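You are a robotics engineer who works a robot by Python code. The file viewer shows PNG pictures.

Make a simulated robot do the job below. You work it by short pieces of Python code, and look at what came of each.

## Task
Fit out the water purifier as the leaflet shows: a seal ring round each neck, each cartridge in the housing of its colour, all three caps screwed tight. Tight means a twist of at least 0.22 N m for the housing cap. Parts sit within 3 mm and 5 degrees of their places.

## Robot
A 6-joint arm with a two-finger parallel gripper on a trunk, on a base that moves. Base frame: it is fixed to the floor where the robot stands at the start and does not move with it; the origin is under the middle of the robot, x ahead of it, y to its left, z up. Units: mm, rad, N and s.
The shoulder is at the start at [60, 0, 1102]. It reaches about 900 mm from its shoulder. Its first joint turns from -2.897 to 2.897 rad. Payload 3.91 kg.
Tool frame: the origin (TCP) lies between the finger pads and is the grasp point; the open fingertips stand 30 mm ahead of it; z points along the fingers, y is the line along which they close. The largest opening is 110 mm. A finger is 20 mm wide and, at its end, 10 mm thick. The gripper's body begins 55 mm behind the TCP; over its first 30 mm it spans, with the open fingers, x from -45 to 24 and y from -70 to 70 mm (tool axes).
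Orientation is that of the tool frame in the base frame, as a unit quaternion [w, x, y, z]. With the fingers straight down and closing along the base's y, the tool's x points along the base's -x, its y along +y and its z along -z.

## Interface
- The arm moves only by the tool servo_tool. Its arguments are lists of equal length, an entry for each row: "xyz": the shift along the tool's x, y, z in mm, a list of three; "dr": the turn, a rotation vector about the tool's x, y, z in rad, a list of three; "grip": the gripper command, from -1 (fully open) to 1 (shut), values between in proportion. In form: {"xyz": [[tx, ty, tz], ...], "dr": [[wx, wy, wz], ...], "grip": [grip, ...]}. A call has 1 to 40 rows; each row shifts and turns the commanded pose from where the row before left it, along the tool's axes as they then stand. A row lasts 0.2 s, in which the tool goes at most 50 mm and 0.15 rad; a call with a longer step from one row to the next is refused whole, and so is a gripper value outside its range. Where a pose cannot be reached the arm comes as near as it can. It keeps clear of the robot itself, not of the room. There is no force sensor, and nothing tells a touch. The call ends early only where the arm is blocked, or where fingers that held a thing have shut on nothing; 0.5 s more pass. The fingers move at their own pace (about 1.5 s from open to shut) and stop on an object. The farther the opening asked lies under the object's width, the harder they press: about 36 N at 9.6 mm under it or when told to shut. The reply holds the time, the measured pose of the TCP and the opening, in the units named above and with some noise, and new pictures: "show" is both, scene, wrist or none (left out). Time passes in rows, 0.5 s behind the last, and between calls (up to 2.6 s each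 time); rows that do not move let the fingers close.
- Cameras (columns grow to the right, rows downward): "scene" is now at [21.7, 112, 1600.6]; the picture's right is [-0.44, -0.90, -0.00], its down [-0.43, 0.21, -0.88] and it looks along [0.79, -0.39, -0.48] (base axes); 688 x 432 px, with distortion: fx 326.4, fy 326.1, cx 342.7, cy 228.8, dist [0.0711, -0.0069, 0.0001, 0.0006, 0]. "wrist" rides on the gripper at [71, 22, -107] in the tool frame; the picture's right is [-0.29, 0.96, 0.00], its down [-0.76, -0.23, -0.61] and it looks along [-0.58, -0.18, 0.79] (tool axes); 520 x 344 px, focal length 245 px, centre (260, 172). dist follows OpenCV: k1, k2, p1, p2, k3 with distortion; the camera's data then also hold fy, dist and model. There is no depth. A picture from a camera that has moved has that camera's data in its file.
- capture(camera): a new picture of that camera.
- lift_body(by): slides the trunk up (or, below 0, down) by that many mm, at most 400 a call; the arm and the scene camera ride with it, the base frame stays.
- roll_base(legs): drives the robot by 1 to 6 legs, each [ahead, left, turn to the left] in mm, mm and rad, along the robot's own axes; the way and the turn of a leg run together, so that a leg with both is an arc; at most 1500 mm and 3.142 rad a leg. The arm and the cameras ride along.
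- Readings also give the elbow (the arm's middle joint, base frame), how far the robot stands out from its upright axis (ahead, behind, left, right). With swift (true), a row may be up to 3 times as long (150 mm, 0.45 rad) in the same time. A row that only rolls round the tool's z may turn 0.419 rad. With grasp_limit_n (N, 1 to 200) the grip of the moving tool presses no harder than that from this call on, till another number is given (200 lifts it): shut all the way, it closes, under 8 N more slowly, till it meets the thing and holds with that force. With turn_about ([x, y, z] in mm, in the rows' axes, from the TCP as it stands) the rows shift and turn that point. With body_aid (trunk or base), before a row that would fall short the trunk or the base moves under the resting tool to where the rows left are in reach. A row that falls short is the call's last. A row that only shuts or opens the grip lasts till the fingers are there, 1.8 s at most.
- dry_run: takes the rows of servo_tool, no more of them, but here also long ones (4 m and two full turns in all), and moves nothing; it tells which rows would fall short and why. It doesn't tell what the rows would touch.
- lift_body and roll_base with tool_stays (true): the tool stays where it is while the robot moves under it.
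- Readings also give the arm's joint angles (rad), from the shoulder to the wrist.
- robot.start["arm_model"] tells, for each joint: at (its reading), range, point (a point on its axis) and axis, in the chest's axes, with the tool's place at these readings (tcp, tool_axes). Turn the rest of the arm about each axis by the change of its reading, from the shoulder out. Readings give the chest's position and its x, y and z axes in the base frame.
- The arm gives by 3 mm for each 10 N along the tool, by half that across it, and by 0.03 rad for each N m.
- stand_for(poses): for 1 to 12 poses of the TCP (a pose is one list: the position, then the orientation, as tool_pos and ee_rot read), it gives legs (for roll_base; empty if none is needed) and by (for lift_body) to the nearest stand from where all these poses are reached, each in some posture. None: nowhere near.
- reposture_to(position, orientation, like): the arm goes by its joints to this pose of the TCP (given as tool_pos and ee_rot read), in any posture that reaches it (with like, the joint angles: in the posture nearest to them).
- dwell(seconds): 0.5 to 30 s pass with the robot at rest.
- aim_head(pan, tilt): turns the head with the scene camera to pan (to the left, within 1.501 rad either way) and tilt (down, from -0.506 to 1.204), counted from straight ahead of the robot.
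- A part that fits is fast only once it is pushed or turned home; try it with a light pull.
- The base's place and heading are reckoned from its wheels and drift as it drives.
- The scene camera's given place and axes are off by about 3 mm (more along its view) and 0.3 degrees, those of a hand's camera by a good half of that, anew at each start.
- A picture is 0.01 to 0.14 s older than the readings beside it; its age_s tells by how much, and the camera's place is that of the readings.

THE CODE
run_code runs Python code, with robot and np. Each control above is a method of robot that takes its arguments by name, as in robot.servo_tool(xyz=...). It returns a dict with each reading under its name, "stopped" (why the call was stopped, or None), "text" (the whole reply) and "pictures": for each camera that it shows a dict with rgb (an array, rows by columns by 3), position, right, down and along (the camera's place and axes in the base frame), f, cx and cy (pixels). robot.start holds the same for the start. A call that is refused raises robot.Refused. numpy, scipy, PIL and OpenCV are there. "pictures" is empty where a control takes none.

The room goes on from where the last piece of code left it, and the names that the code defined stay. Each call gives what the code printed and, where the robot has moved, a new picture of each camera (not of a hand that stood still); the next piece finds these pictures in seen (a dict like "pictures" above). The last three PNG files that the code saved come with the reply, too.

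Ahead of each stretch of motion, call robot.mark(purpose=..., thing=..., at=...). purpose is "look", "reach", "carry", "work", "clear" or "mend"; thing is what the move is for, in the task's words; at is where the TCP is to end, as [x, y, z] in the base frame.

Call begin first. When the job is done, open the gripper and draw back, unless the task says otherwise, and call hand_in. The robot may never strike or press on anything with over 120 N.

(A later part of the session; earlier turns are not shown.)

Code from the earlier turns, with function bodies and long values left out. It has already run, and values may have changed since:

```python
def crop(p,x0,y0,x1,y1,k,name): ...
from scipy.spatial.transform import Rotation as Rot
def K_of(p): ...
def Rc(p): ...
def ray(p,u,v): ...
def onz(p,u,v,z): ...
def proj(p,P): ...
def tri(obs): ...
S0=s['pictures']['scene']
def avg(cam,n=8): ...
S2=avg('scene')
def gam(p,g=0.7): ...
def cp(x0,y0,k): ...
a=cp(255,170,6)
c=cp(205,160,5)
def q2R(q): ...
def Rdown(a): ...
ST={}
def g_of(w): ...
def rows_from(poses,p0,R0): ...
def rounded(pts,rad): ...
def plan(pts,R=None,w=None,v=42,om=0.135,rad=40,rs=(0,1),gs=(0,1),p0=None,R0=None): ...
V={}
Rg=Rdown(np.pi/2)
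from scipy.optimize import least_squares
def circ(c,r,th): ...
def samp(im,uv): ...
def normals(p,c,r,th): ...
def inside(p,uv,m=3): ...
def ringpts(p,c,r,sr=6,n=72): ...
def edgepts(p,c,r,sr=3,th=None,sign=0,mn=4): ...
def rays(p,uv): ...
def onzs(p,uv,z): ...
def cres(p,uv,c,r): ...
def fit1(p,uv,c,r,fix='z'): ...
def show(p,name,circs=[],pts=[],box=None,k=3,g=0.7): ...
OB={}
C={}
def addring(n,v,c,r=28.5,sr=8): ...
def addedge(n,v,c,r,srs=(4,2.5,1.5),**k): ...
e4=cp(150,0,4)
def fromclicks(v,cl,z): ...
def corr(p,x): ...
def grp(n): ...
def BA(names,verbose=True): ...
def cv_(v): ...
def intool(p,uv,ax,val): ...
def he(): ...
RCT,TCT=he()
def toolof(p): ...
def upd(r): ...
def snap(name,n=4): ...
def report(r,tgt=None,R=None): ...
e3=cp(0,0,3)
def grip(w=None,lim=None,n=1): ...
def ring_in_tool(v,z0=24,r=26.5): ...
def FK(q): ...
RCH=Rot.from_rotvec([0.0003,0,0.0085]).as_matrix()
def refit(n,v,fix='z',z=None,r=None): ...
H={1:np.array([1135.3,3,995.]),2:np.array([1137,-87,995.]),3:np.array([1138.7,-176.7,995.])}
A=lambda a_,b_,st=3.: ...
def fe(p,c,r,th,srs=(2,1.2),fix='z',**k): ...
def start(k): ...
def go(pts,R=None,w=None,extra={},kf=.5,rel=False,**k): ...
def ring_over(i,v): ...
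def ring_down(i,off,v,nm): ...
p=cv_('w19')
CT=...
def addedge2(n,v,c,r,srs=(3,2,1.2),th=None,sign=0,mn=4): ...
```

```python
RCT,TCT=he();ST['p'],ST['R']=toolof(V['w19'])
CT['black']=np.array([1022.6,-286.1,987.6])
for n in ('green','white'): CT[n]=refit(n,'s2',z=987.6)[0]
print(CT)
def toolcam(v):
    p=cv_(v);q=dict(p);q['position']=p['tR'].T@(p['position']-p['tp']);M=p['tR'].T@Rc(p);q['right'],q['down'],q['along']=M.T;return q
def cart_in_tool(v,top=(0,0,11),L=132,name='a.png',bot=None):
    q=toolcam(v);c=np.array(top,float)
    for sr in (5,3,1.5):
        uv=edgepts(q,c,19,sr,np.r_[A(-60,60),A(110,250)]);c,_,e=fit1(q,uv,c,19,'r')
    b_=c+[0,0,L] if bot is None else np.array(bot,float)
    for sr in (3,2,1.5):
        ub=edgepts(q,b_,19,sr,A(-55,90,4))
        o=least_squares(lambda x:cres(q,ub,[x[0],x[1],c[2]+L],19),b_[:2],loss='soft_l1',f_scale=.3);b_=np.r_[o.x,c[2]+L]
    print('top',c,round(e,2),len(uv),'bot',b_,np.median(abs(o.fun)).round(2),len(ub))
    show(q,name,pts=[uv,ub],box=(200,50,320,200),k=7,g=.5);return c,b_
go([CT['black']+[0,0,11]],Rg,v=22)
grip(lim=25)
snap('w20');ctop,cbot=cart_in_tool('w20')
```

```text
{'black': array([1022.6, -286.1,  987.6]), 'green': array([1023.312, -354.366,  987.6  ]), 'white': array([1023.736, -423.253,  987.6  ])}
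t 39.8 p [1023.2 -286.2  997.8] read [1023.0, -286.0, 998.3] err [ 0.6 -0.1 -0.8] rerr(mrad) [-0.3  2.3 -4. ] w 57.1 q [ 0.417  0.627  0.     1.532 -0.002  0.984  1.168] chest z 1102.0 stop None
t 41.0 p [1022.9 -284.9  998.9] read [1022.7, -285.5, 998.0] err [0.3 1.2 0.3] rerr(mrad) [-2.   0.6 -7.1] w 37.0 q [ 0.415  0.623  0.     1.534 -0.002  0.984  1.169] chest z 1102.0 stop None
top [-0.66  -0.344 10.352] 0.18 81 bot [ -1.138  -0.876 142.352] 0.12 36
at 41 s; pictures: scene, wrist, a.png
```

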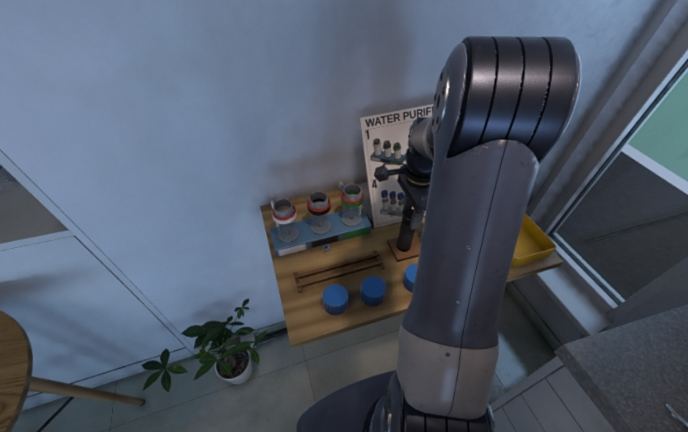

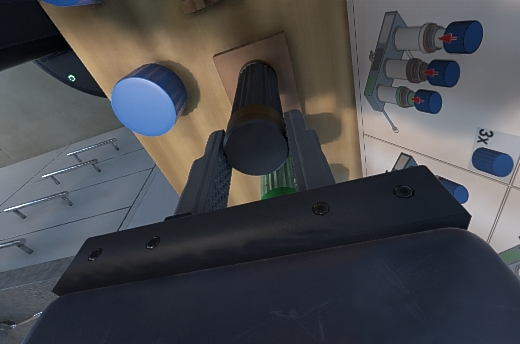

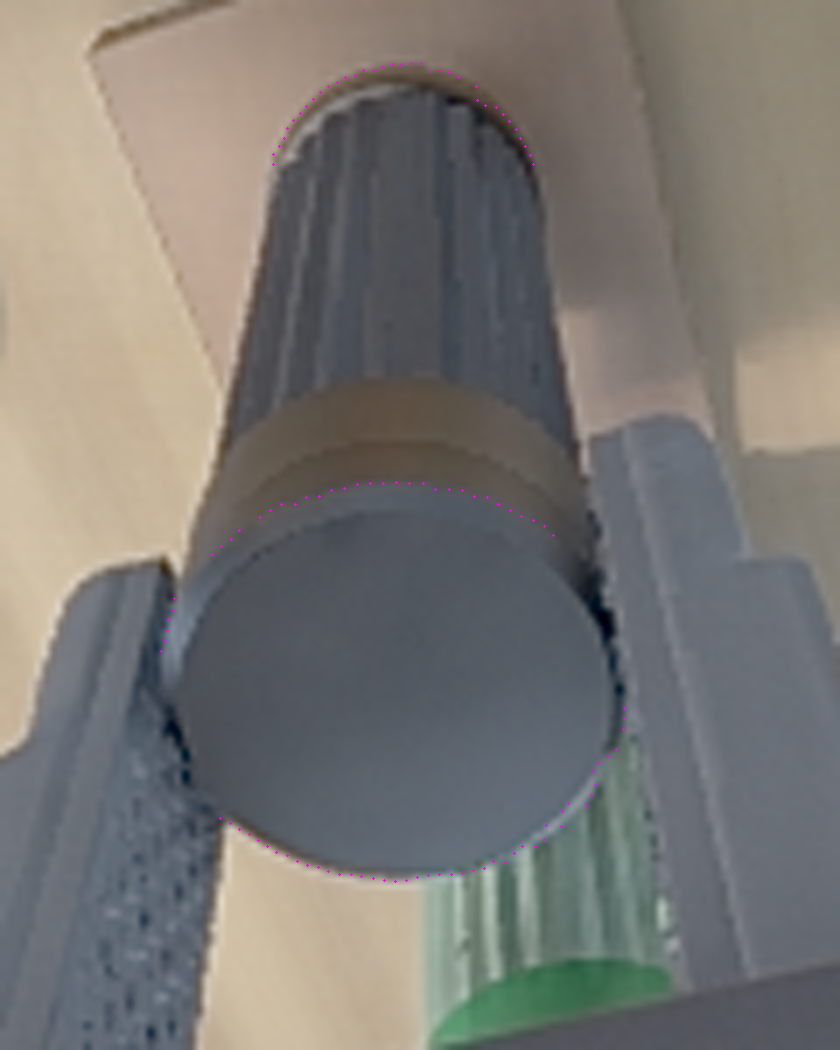

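```python
e7=cp(200,50,7)
print('board corner',tri([(cv_('w20'),*e7(90,52)),(cv_('w3'),*e4(537,341)),(cv_('s2'),*a(858,538))][::2]),tri([(cv_('w20'),*e7(90,52)),(cv_('w3'),*e4(537,341))]))
H[2]=np.array([1137.1,-86.8,995.]);H[3]=np.array([1139,-176.4,995.])
def cart_over(i,v):
    t=H[i]-Rg@cbot;x,y=t[:2];p0=ST['cp']
    go([[p0[0],p0[1],1190],[x,y,1190],[x,y,t[2]+11]],Rg,rad=60)
    snap(v);c2,b2=cart_in_tool(v,ctop,bot=cbot,name='b.png');p=cv_(v);bw=p['tp']+p['tR']@b2;tw=p['tp']+p['tR']@c2
    print('bottom',bw,'top',tw)
    show(p,'a.png',circs=[(H[i],22.6),(H[i]-[0,0,30],29.7)],box=(220,30,300,110),k=12,g=.5)
    return c2,b2
robot.mark(purpose="carry",thing="black cartridge into the black housing",at=[1137,-86,1030])
ctop,cbot=cart_over(2,'w21')
```

```text
board corner (array([ 987.923, -254.987,  859.102]), [array([0.1, 1.4]), array([-0.5,  0.1])]) (array([ 987.736, -254.62 ,  857.539]), [array([0.1, 0.7]), array([ 0.2, -0.3])])
t 44.8 p [1138.3  -87.3 1149.4] read [1137.4, -87.6, 1149.2] err [ 0.3 -1.7  1. ] rerr(mrad) [ 1.1 -6.2  5.2] w 37.0 q [-0.024  0.646  0.     1.002  0.002  1.489  1.6  ] chest z 1102.0 stop None
top [-6.61  -2.054 18.219] 0.17 85 bot [ -2.852  -1.418 150.219] 0.16 29
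bottom [1137.803  -90.041  999.166] top [1136.368  -93.948 1131.155]
at 45 s; pictures: scene, wrist, b.png, a.png
```

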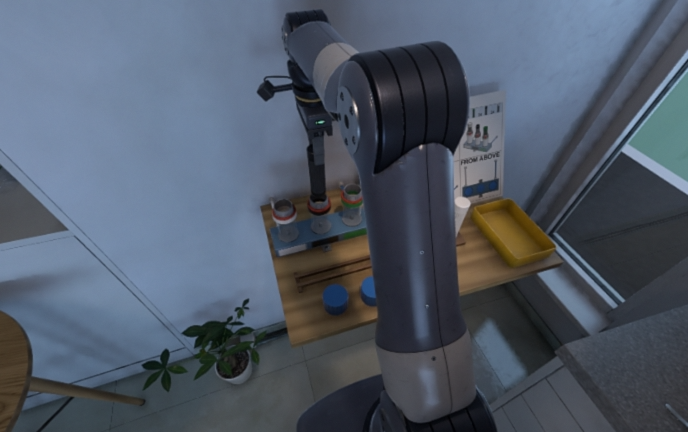

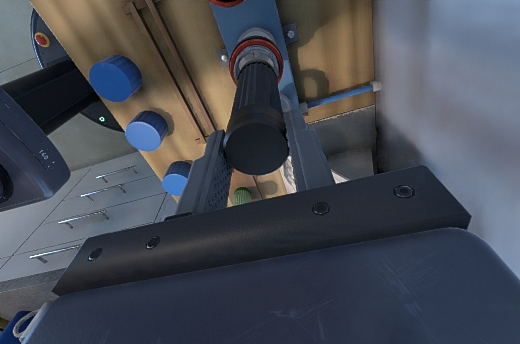

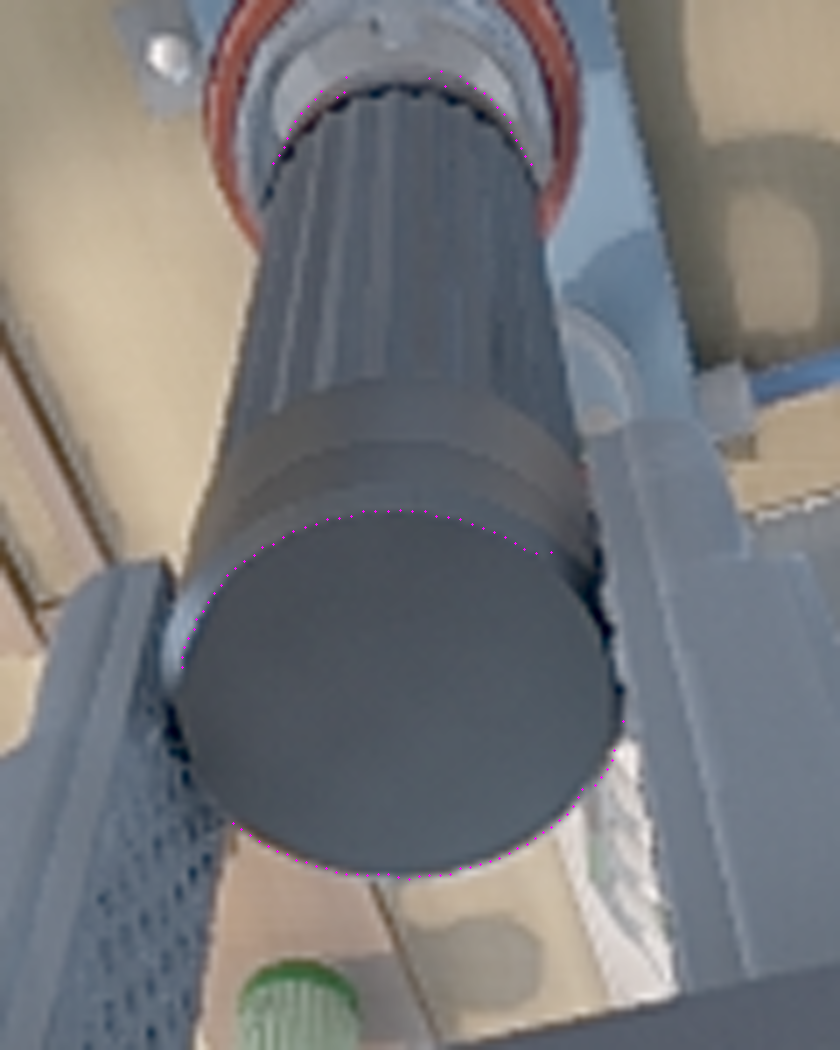

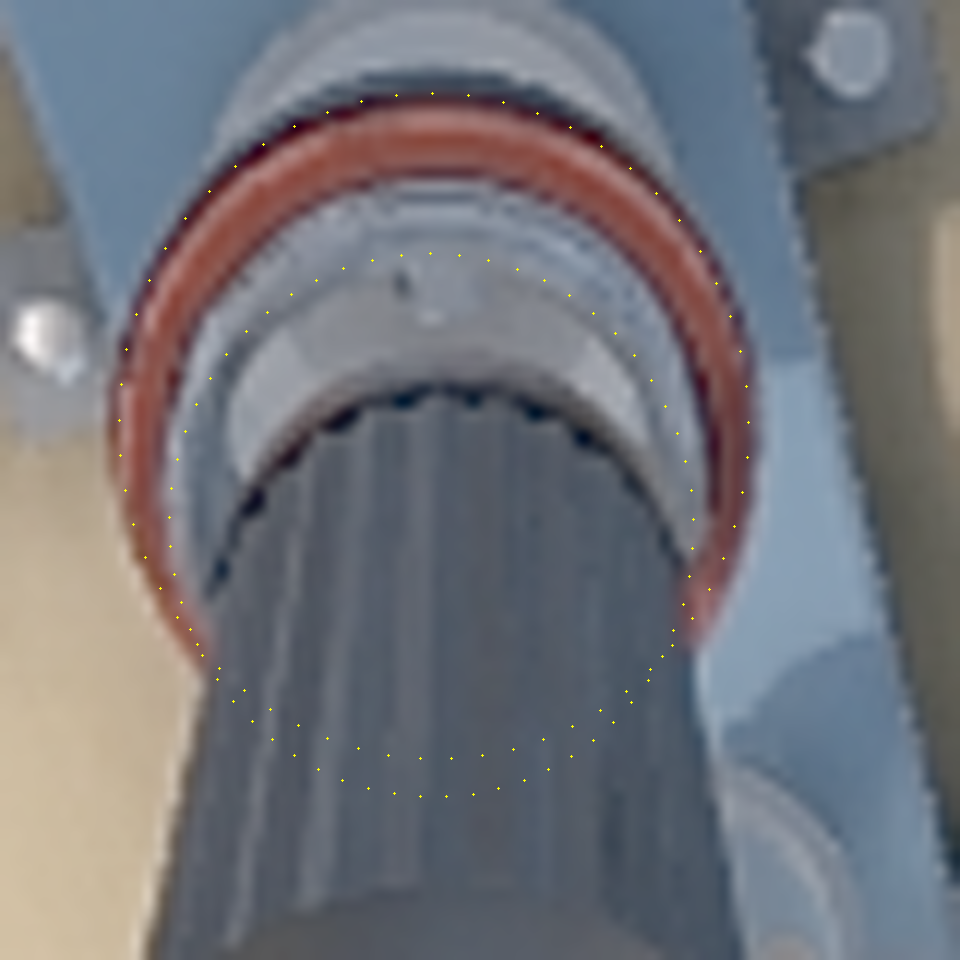

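```python
ctop=np.array([-.66,-.34,10.35]);cbot=np.array([-.95,-.8,141.3])
def diffshow(v0,v1,name='c.png',box=(200,40,320,200),k=5):
    x0,y0,x1,y1=box
    im=np.concatenate([gam(V[v],.5)[y0:y1,x0:x1] for v in (v0,v1)],1);crop(im,0,0,im.shape[1],im.shape[0],k,name)
go([[-.8,1.4,-3],[-.8,1.4,-18]],Rg,rel=True,v=6,rad=1)
snap('w22');diffshow('w21','w22',k=6)
```

```text
t 46.1 p [1137.2  -84.8 1131.5] read [1135.0, -86.3, 1130.9] err [-0.1  0.3  0.6] rerr(mrad) [ 0.  -3.8 -7.4] w 37.0 q [-0.03   0.654  0.     1.044  0.     1.44   1.614] chest z 1102.2 stop None
at 46 s; pictures: scene, wrist, c.png
```

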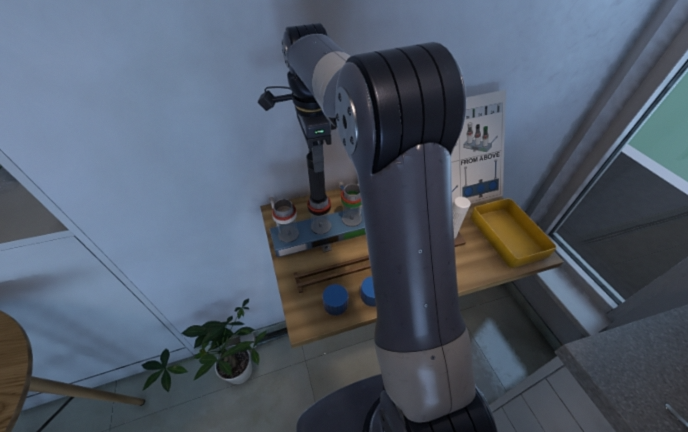

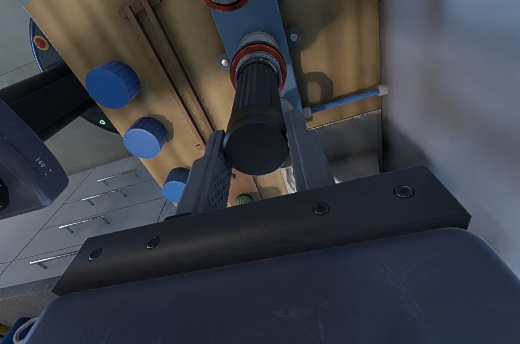

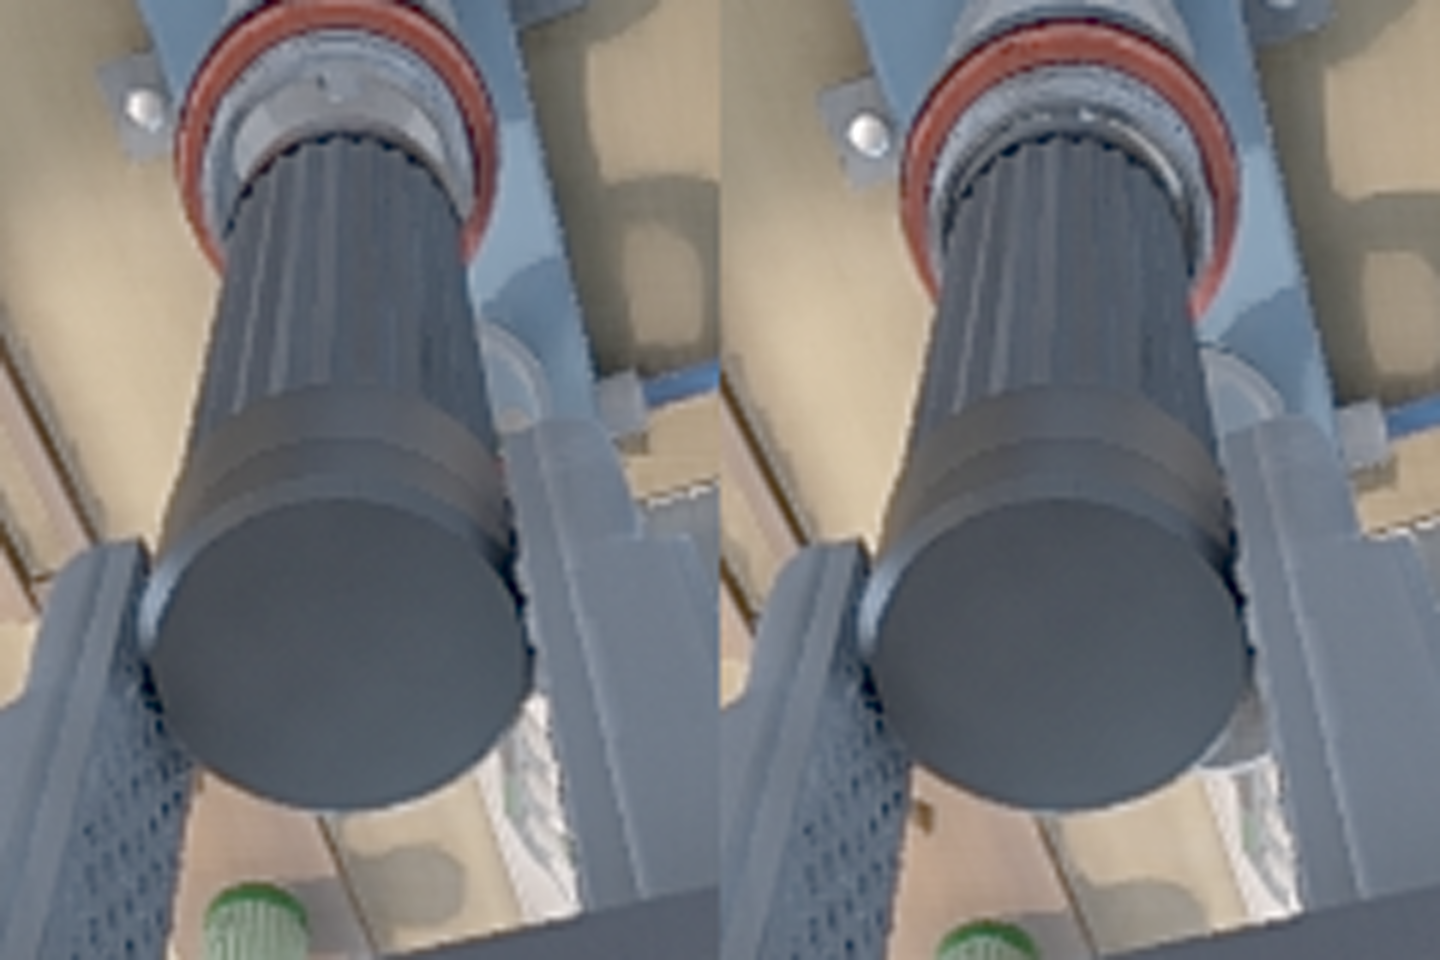

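```python
p=cv_('w5')
show(p,'a.png',circs=[([*H[2][:2],888],25),([*H[2][:2],888],6),([*H[2][:2],896],6)],box=(410,100,520,200),k=9,g=.6)
show(cv_('w2'),'b.png',circs=[([*H[2][:2],888],25),([*H[2][:2],888],6),([*H[2][:2],896],6)],box=(455,140,520,195),k=14,g=.6)
uv=np.array([e3(*u) for u in [(1272,470),(1330,398),(1450,348),(1530,375),(1290,530),(1340,550)]])
o=least_squares(lambda x:cres(p,uv,[H[2][0],H[2][1],x[0]],x[1]),[890,25]);print(o.x,o.fun)
```

```text
[887.429  27.537] [ 1.583 -0.104 -1.221 -1.605  0.749  1.821]
at 46 s; pictures: a.png, b.png
```

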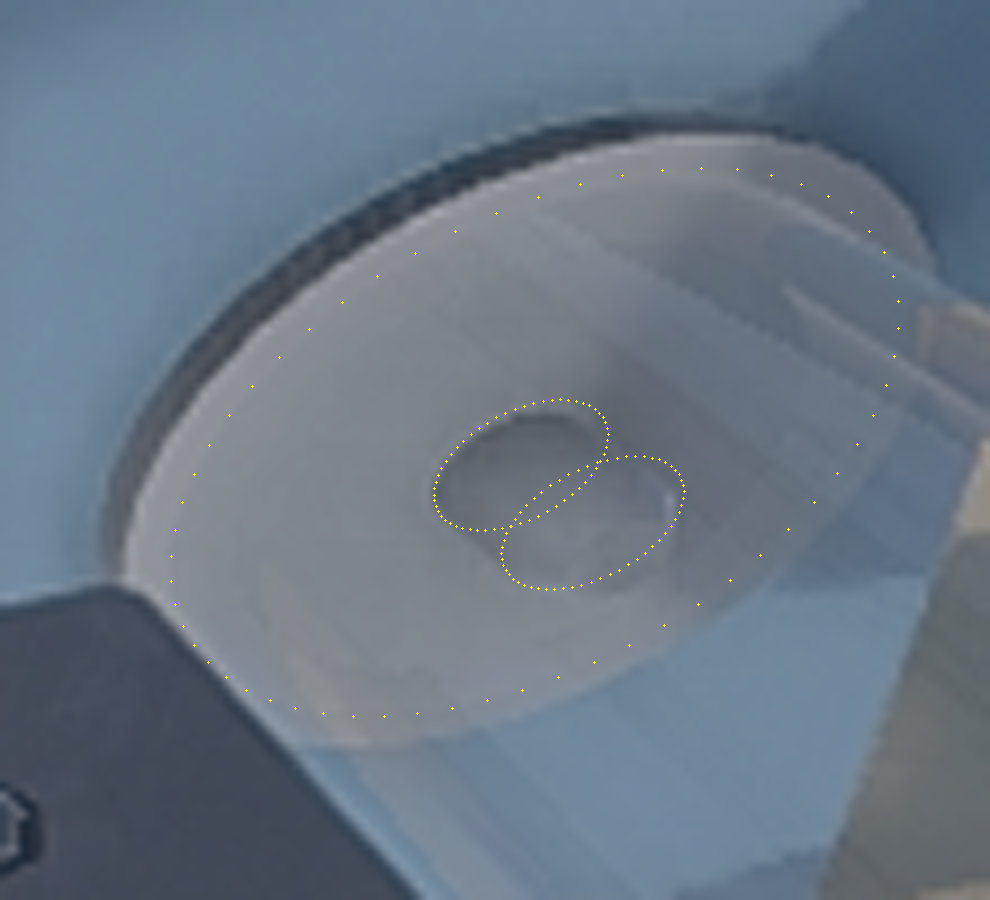

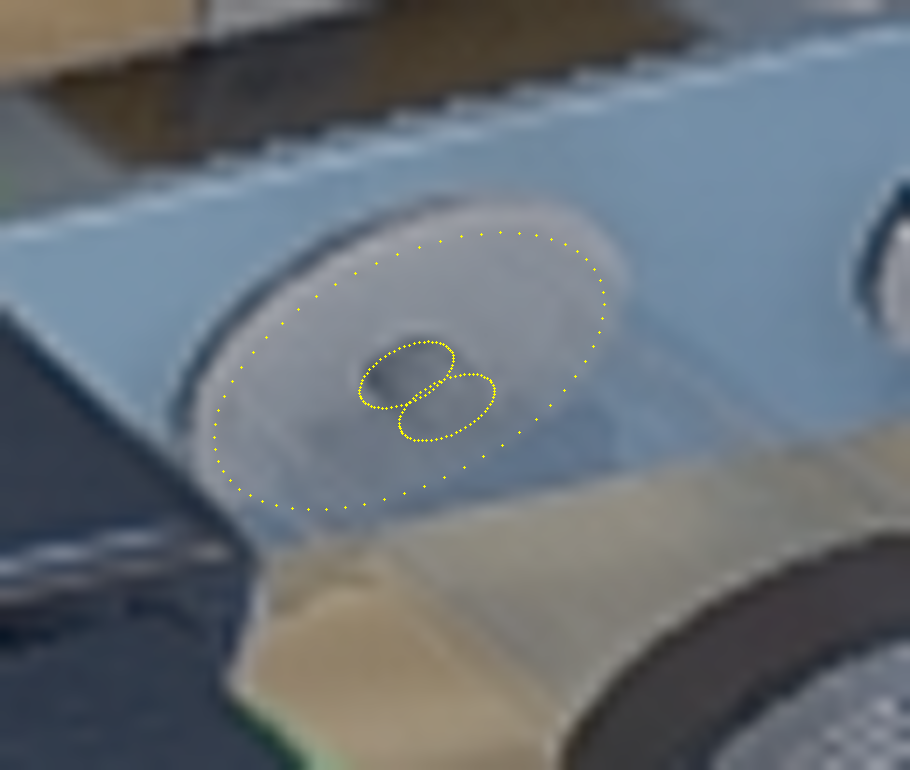

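```python
def zfk(): return (RCH@FK(ST['q'])[0])[2]+1101.7
def seq(parts,kf=.5,extra={}):
    # several planned stretches in one flowing call
    p0,R0=start(kf);rows=dict(xyz=[],dr=[],grip=[]);g0=ST['g']
    for pts,R,w,k in parts:
        rw,poses=plan(pts,R,w,p0=p0,R0=R0,**k);p0,R0=poses[-1];ST['g']=rw['grip'][-1]
        for a_ in rows: rows[a_]+=rw[a_]
    r=robot.servo_tool(**rows,**extra);upd(r);ST['cp'],ST['cR']=p0,R0;report(r,p0,R0);return r
t=H[2]-Rg@ctop
seq([([[t[0],t[1],1040]],Rg,None,dict(v=22)),([[t[0],t[1],1027]],Rg,None,dict(v=5))])
print(zfk())
snap('w23');diffshow('w22','w23',k=6)
S=avg('scene');V['s23']=S;show(cv_('s23'),'a.png',box=(260,170,360,260),k=10,g=.5)
```

```text
t 48.4 p [1136.2  -87.1 1027.7] read [1136.5, -87.4, 1027.3] err [-1.3 -0.9  0.7] rerr(mrad) [0.1 3.2 5.6] w 37.0 q [-0.026  0.759  0.     1.196  0.002  1.189  1.602] chest z 1102.3 stop None
1027.8718531107313
at 48 s; pictures: scene, wrist, c.png, a.png
```

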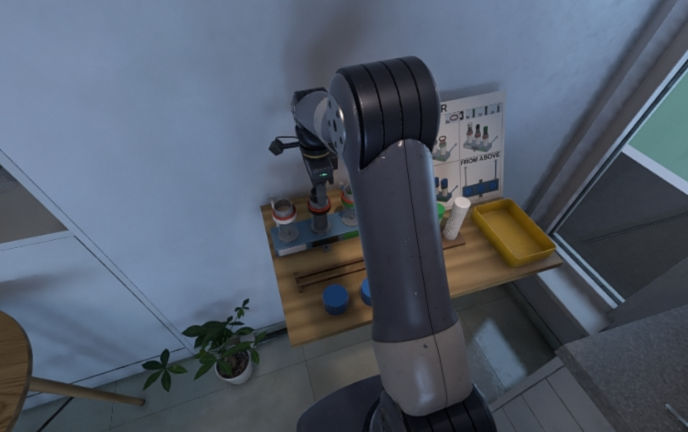

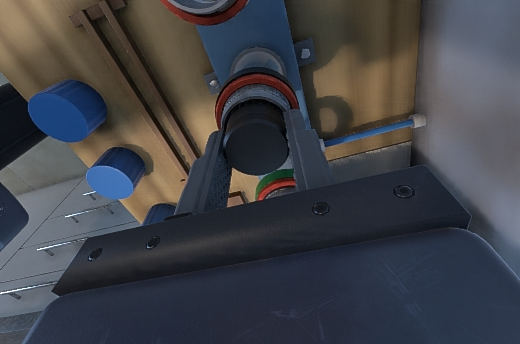

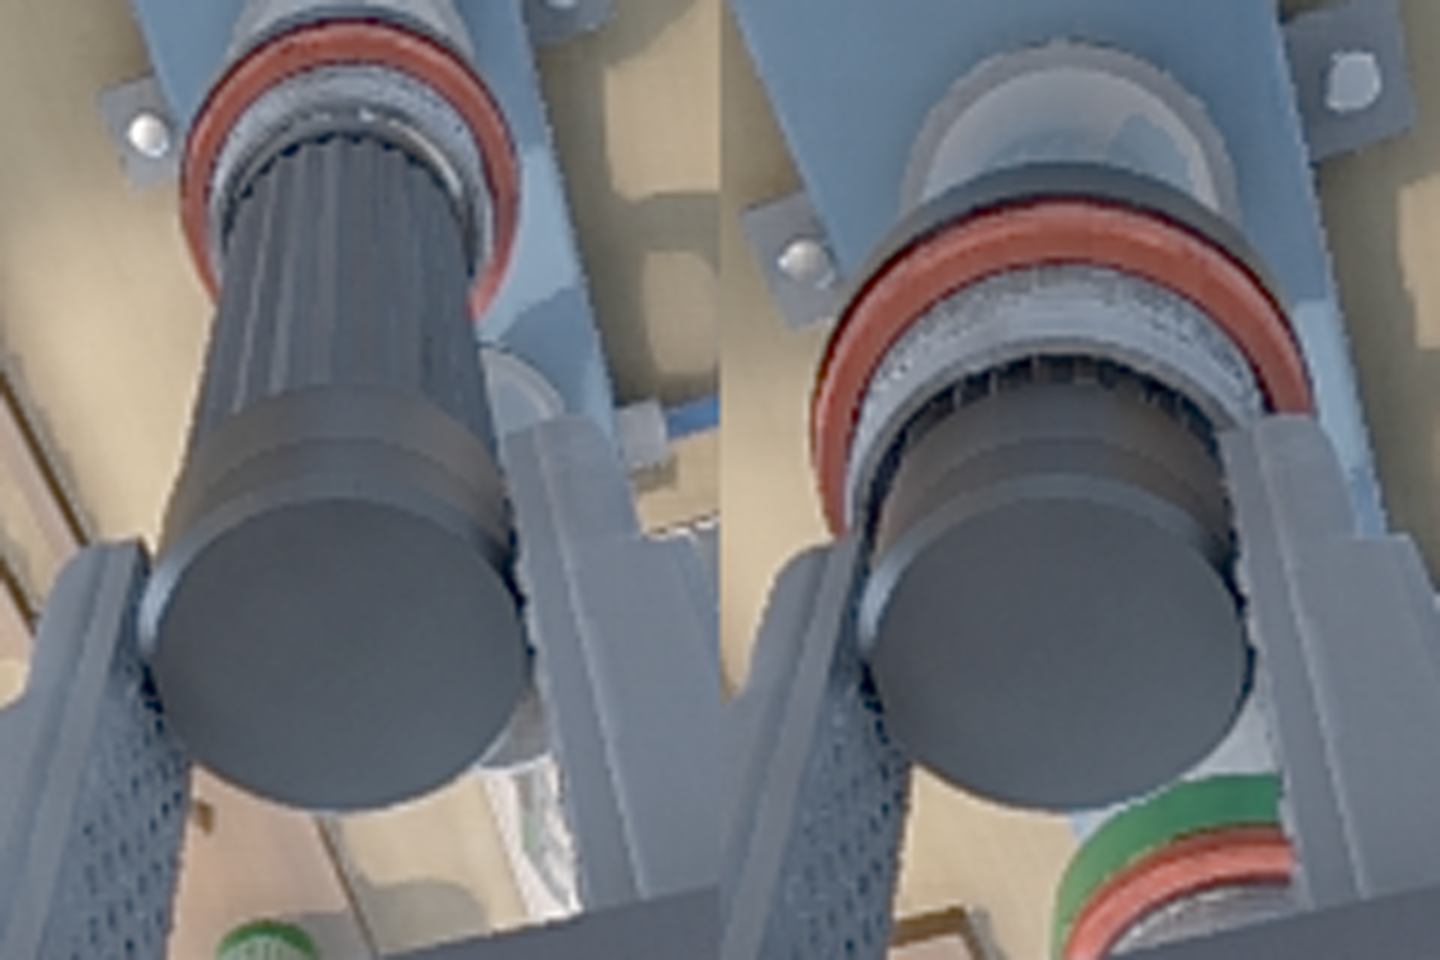

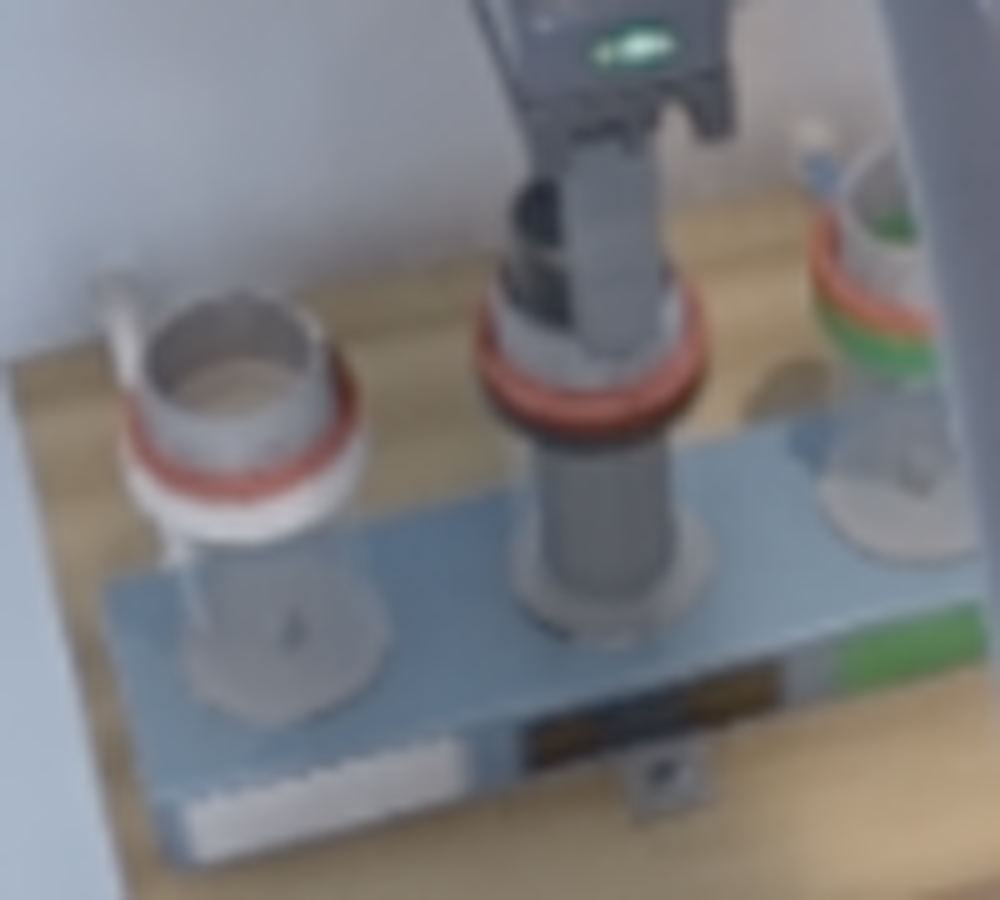

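```python
robot.mark(purpose="work",thing="press the black cartridge home",at=[1137,-86,1027])
go([[0,0,-4.5]],rel=True,v=3,kf=0)
print(zfk())
snap('w24');diffshow('w23','w24',k=6)
```

```text
t 49.1 p [1136.6  -86.7 1026. ] read [1136.4, -87.4, 1027.2] err [-0.8 -0.6  3.5] rerr(mrad) [ 1.1 -0.1  4. ] w 37.0 q [-0.026  0.761  0.     1.197  0.     1.185  1.602] chest z 1101.6 stop None
1026.5128799561735
at 49 s; pictures: scene, wrist, c.png
```

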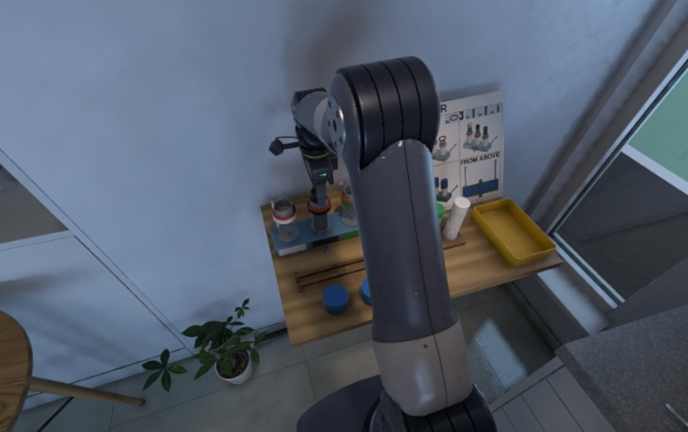

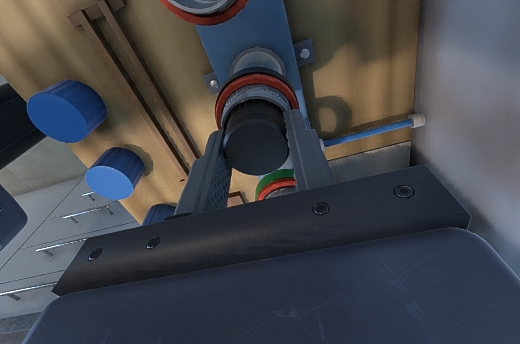

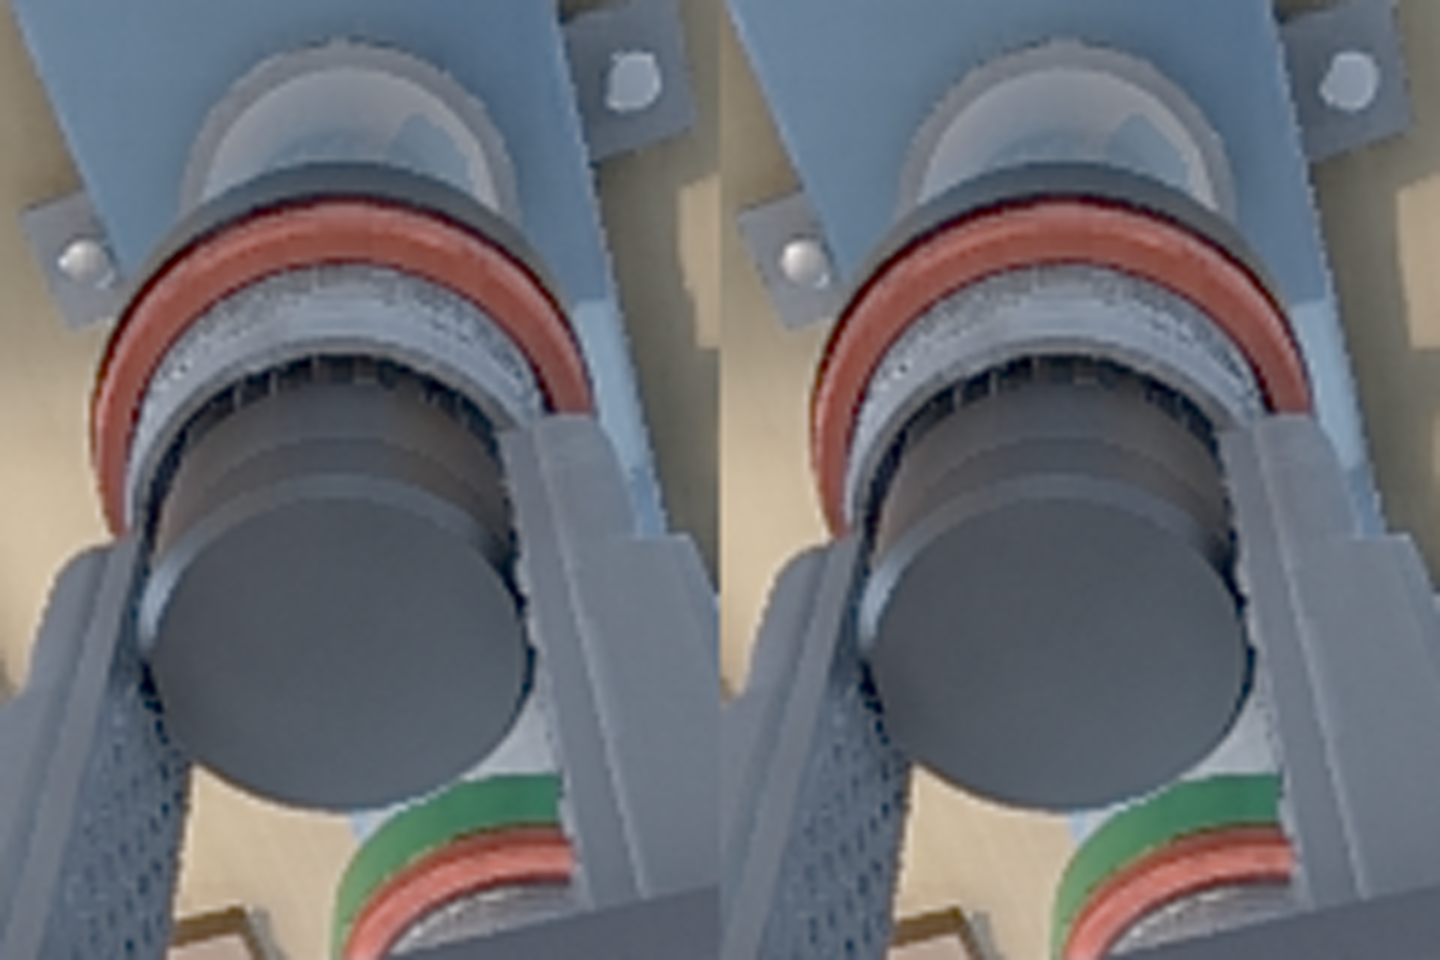

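```python
def release(w,dz=0,da=0):
    r=robot.servo_tool(xyz=[[0,0,-dz],[0,0,0]],dr=[[0,0,da],[0,0,0]],grip=[1,g_of(w)]);upd(r);ST['g']=g_of(w)
    ST['cp']=ST['cp']+[0,0,dz];ST['cR']=ST['cR']@Rot.from_rotvec([0,0,da]).as_matrix();report(r,ST['cp'],ST['cR'])
robot.mark(purpose="clear",thing="black cartridge",at=[1137,-86,1070])
release(58,5)
robot.mark(purpose="reach",thing="green cartridge",at=[1023,-354,998])
g_=CT['green']
go([[1137,-86.5,1095],[g_[0],g_[1],1075],g_+[0,0,11]],Rg,rad=45)
snap('w25');q=toolcam('w25');show(q,'a.png',circs=[([0,0,11],19),([0,0,141],19)],box=(190,50,330,200),k=7,g=.7)
```

```text
t 50.0 p [1136.4  -87.  1026.3] read [1136.2, -87.6, 1027.4] err [-1.  -0.8 -1.2] rerr(mrad) [0.6 0.9 4. ] w 58.1 q [-0.026  0.757  0.     1.199  0.     1.185  1.602] chest z 1102.5 stop None
t 53.4 p [1021.8 -354.2  996.9] read [1021.3, -353.8, 997.8] err [-1.5  0.1 -1.7] rerr(mrad) [-0.9  1.9  4.5] w 58.1 q [0.546 0.691 0.    1.419 0.    1.033 1.028] chest z 1102.3 stop None
at 53 s; pictures: scene, wrist, a.png
```

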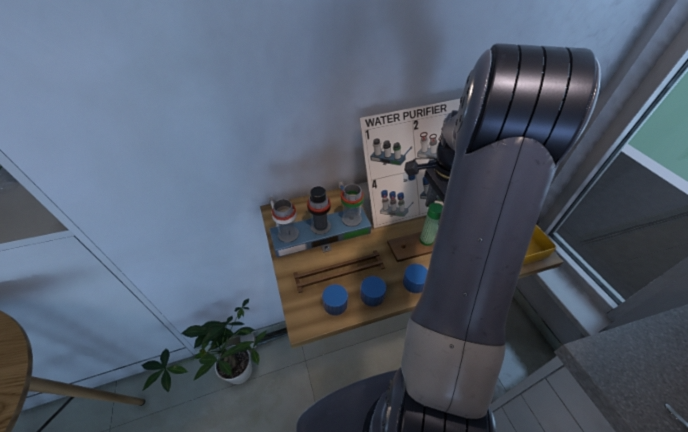

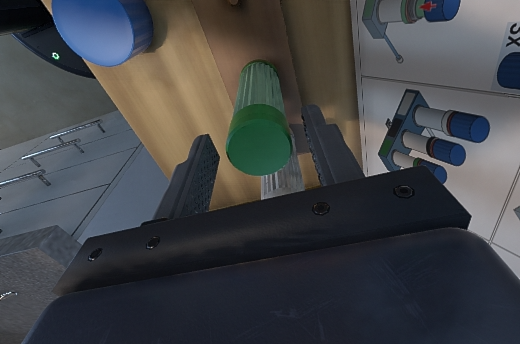

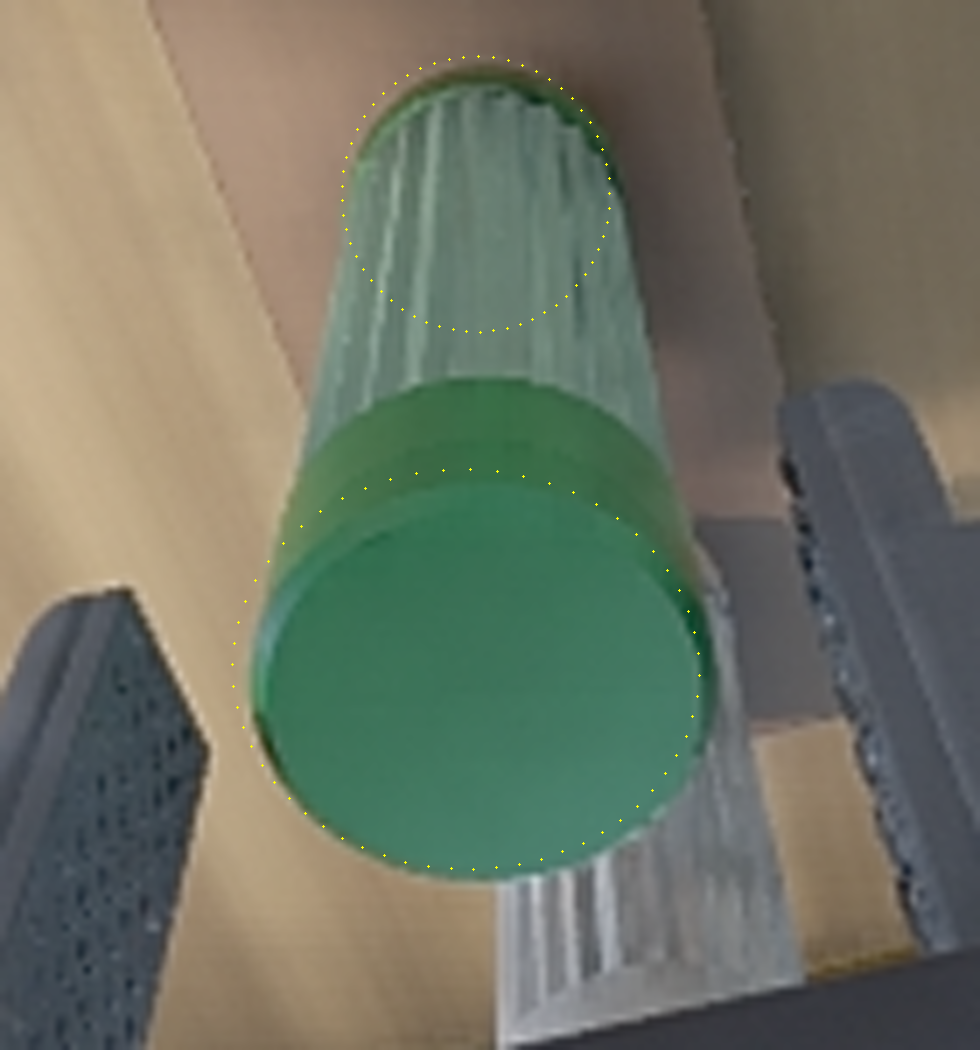

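```python
def close(shift,lim):
    sh=np.array(shift,float)
    r=robot.servo_tool(xyz=[sh.tolist(),[0,0,0]],dr=[[0,0,0]]*2,grip=[1,1],grasp_limit_n=lim);upd(r);ST['g']=1.
    report(r,ST['cp'],ST['cR'])
def cart_in_tool(v,top=(0,0,10.5),L=130,name='a.png',bot=None):
    q=toolcam(v);c=np.array(top,float)
    for sr in (3,2,1.5):
        uv=edgepts(q,c,19,sr,A(125,260))
        o=least_squares(lambda x:cres(q,uv,[x[0],x[1],c[2]],19),c[:2],loss='soft_l1',f_scale=.3);c=np.r_[o.x,c[2]];e=np.median(abs(o.fun))
    b_=c+[0,0,L] if bot is None else np.array(bot,float)
    for sr in (2,1.5,1.2):
        ub=edgepts(q,b_,19,sr,A(-60,95,4),mn=2)
        o=least_squares(lambda x:cres(q,ub,[x[0],x[1],c[2]+L],19),b_[:2],loss='soft_l1',f_scale=.3);b_=np.r_[o.x,c[2]+L]
    print('top',c,round(e,2),len(uv),'bot',b_,np.median(abs(o.fun)).round(2),len(ub))
    show(q,name,circs=[(c,19)],pts=[uv,ub],box=(200,50,320,200),k=7,g=.6);return c,b_
close([-.3,1.2,-.7],25)
snap('w26');ctop,cbot=cart_in_tool('w26')
```

```text
t 54.7 p [1022.4 -355.3  997.9] read [1023.8, -353.3, 999.6] err [-0.9 -0.9 -0.7] rerr(mrad) [1.3 3.  3.7] w 37.0 q [0.546 0.693 0.    1.41  0.    1.04  1.03 ] chest z 1102.4 stop None
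top [-0.285 -0.122 10.5  ] 0.18 41 bot [ -0.877  -0.641 140.5  ] 0.17 34
at 55 s; pictures: scene, wrist, a.png
```

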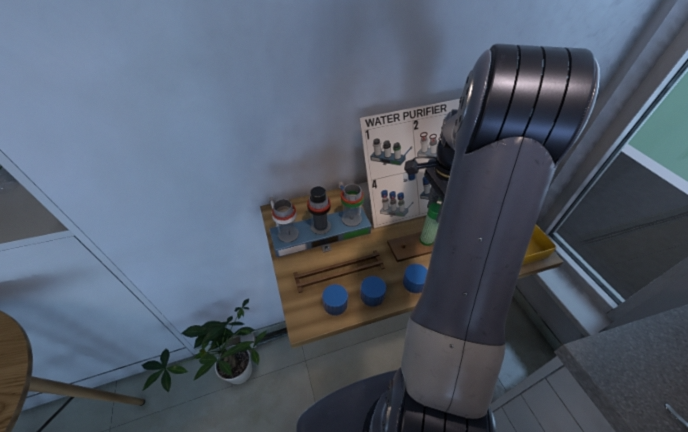

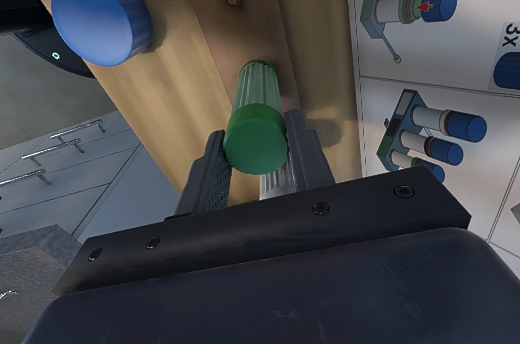

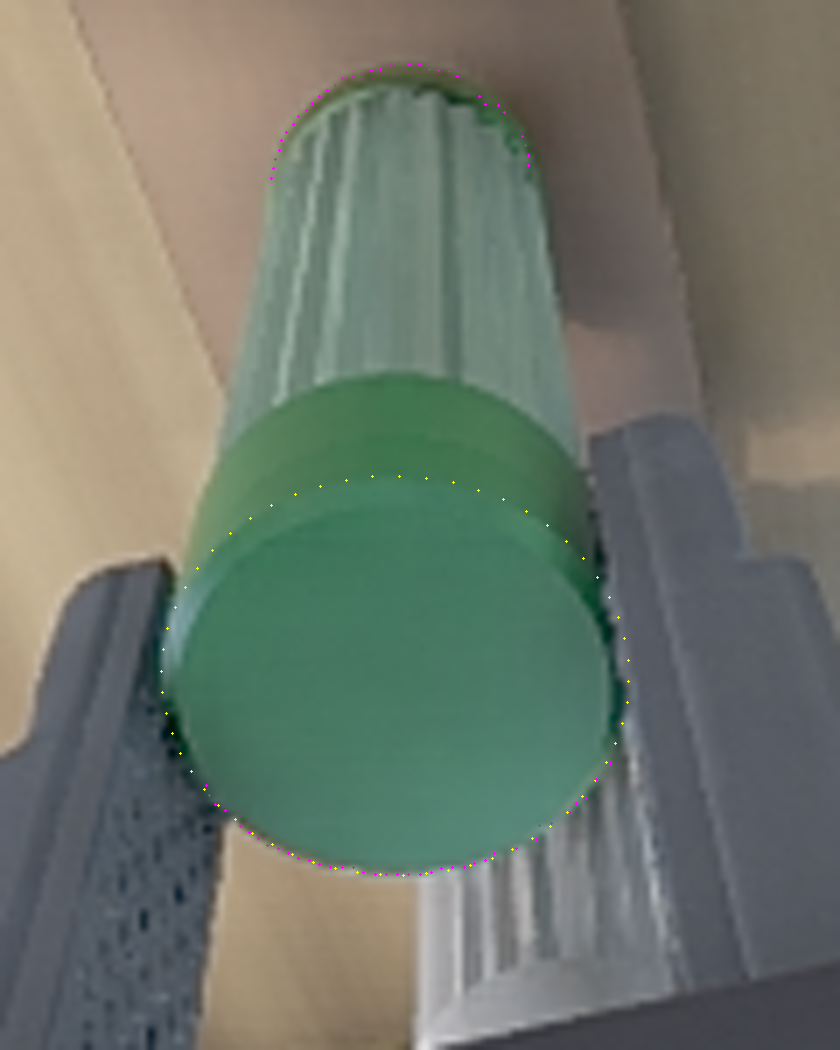

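```python
def cart_over(i,v,zt=1190):
    t=H[i]-Rg@cbot;x,y=t[:2];p0=ST['cp']
    go([[p0[0],p0[1],zt],[x,y,zt],[x,y,t[2]+8]],Rg,rad=60)
    snap(v);c2,b2=cart_in_tool(v,ctop,bot=cbot,name='b.png');p=cv_(v);bw=p['tp']+p['tR']@cbot;tw=p['tp']+p['tR']@ctop
    print('bottom',bw,'top',tw,'off',H[i]-bw)
    show(p,'a.png',circs=[(H[i],20.6),(bw,19)],box=(220,30,300,110),k=12,g=.5)
robot.mark(purpose="carry",thing="green cartridge into the green housing",at=[1139,-176,1027])
cart_over(3,'w27')
```

```text
t 58.3 p [1141.8 -176.2 1144.1] read [1142.0, -175.5, 1143.7] err [ 2.1 -0.7  0.6] rerr(mrad) [0.3 3.2 4.3] w 37.0 q [0.138 0.677 0.    0.965 0.    1.503 1.436] chest z 1102.3 stop None
top [-0.039 -0.278 10.5  ] 0.19 45 bot [ -1.016  -0.208 140.5  ] 0.14 29
bottom [1140.697 -177.061 1003.554] top [1141.633 -176.502 1133.552] off [-1.697  0.661 -8.554]
at 58 s; pictures: scene, wrist, b.png, a.png
```

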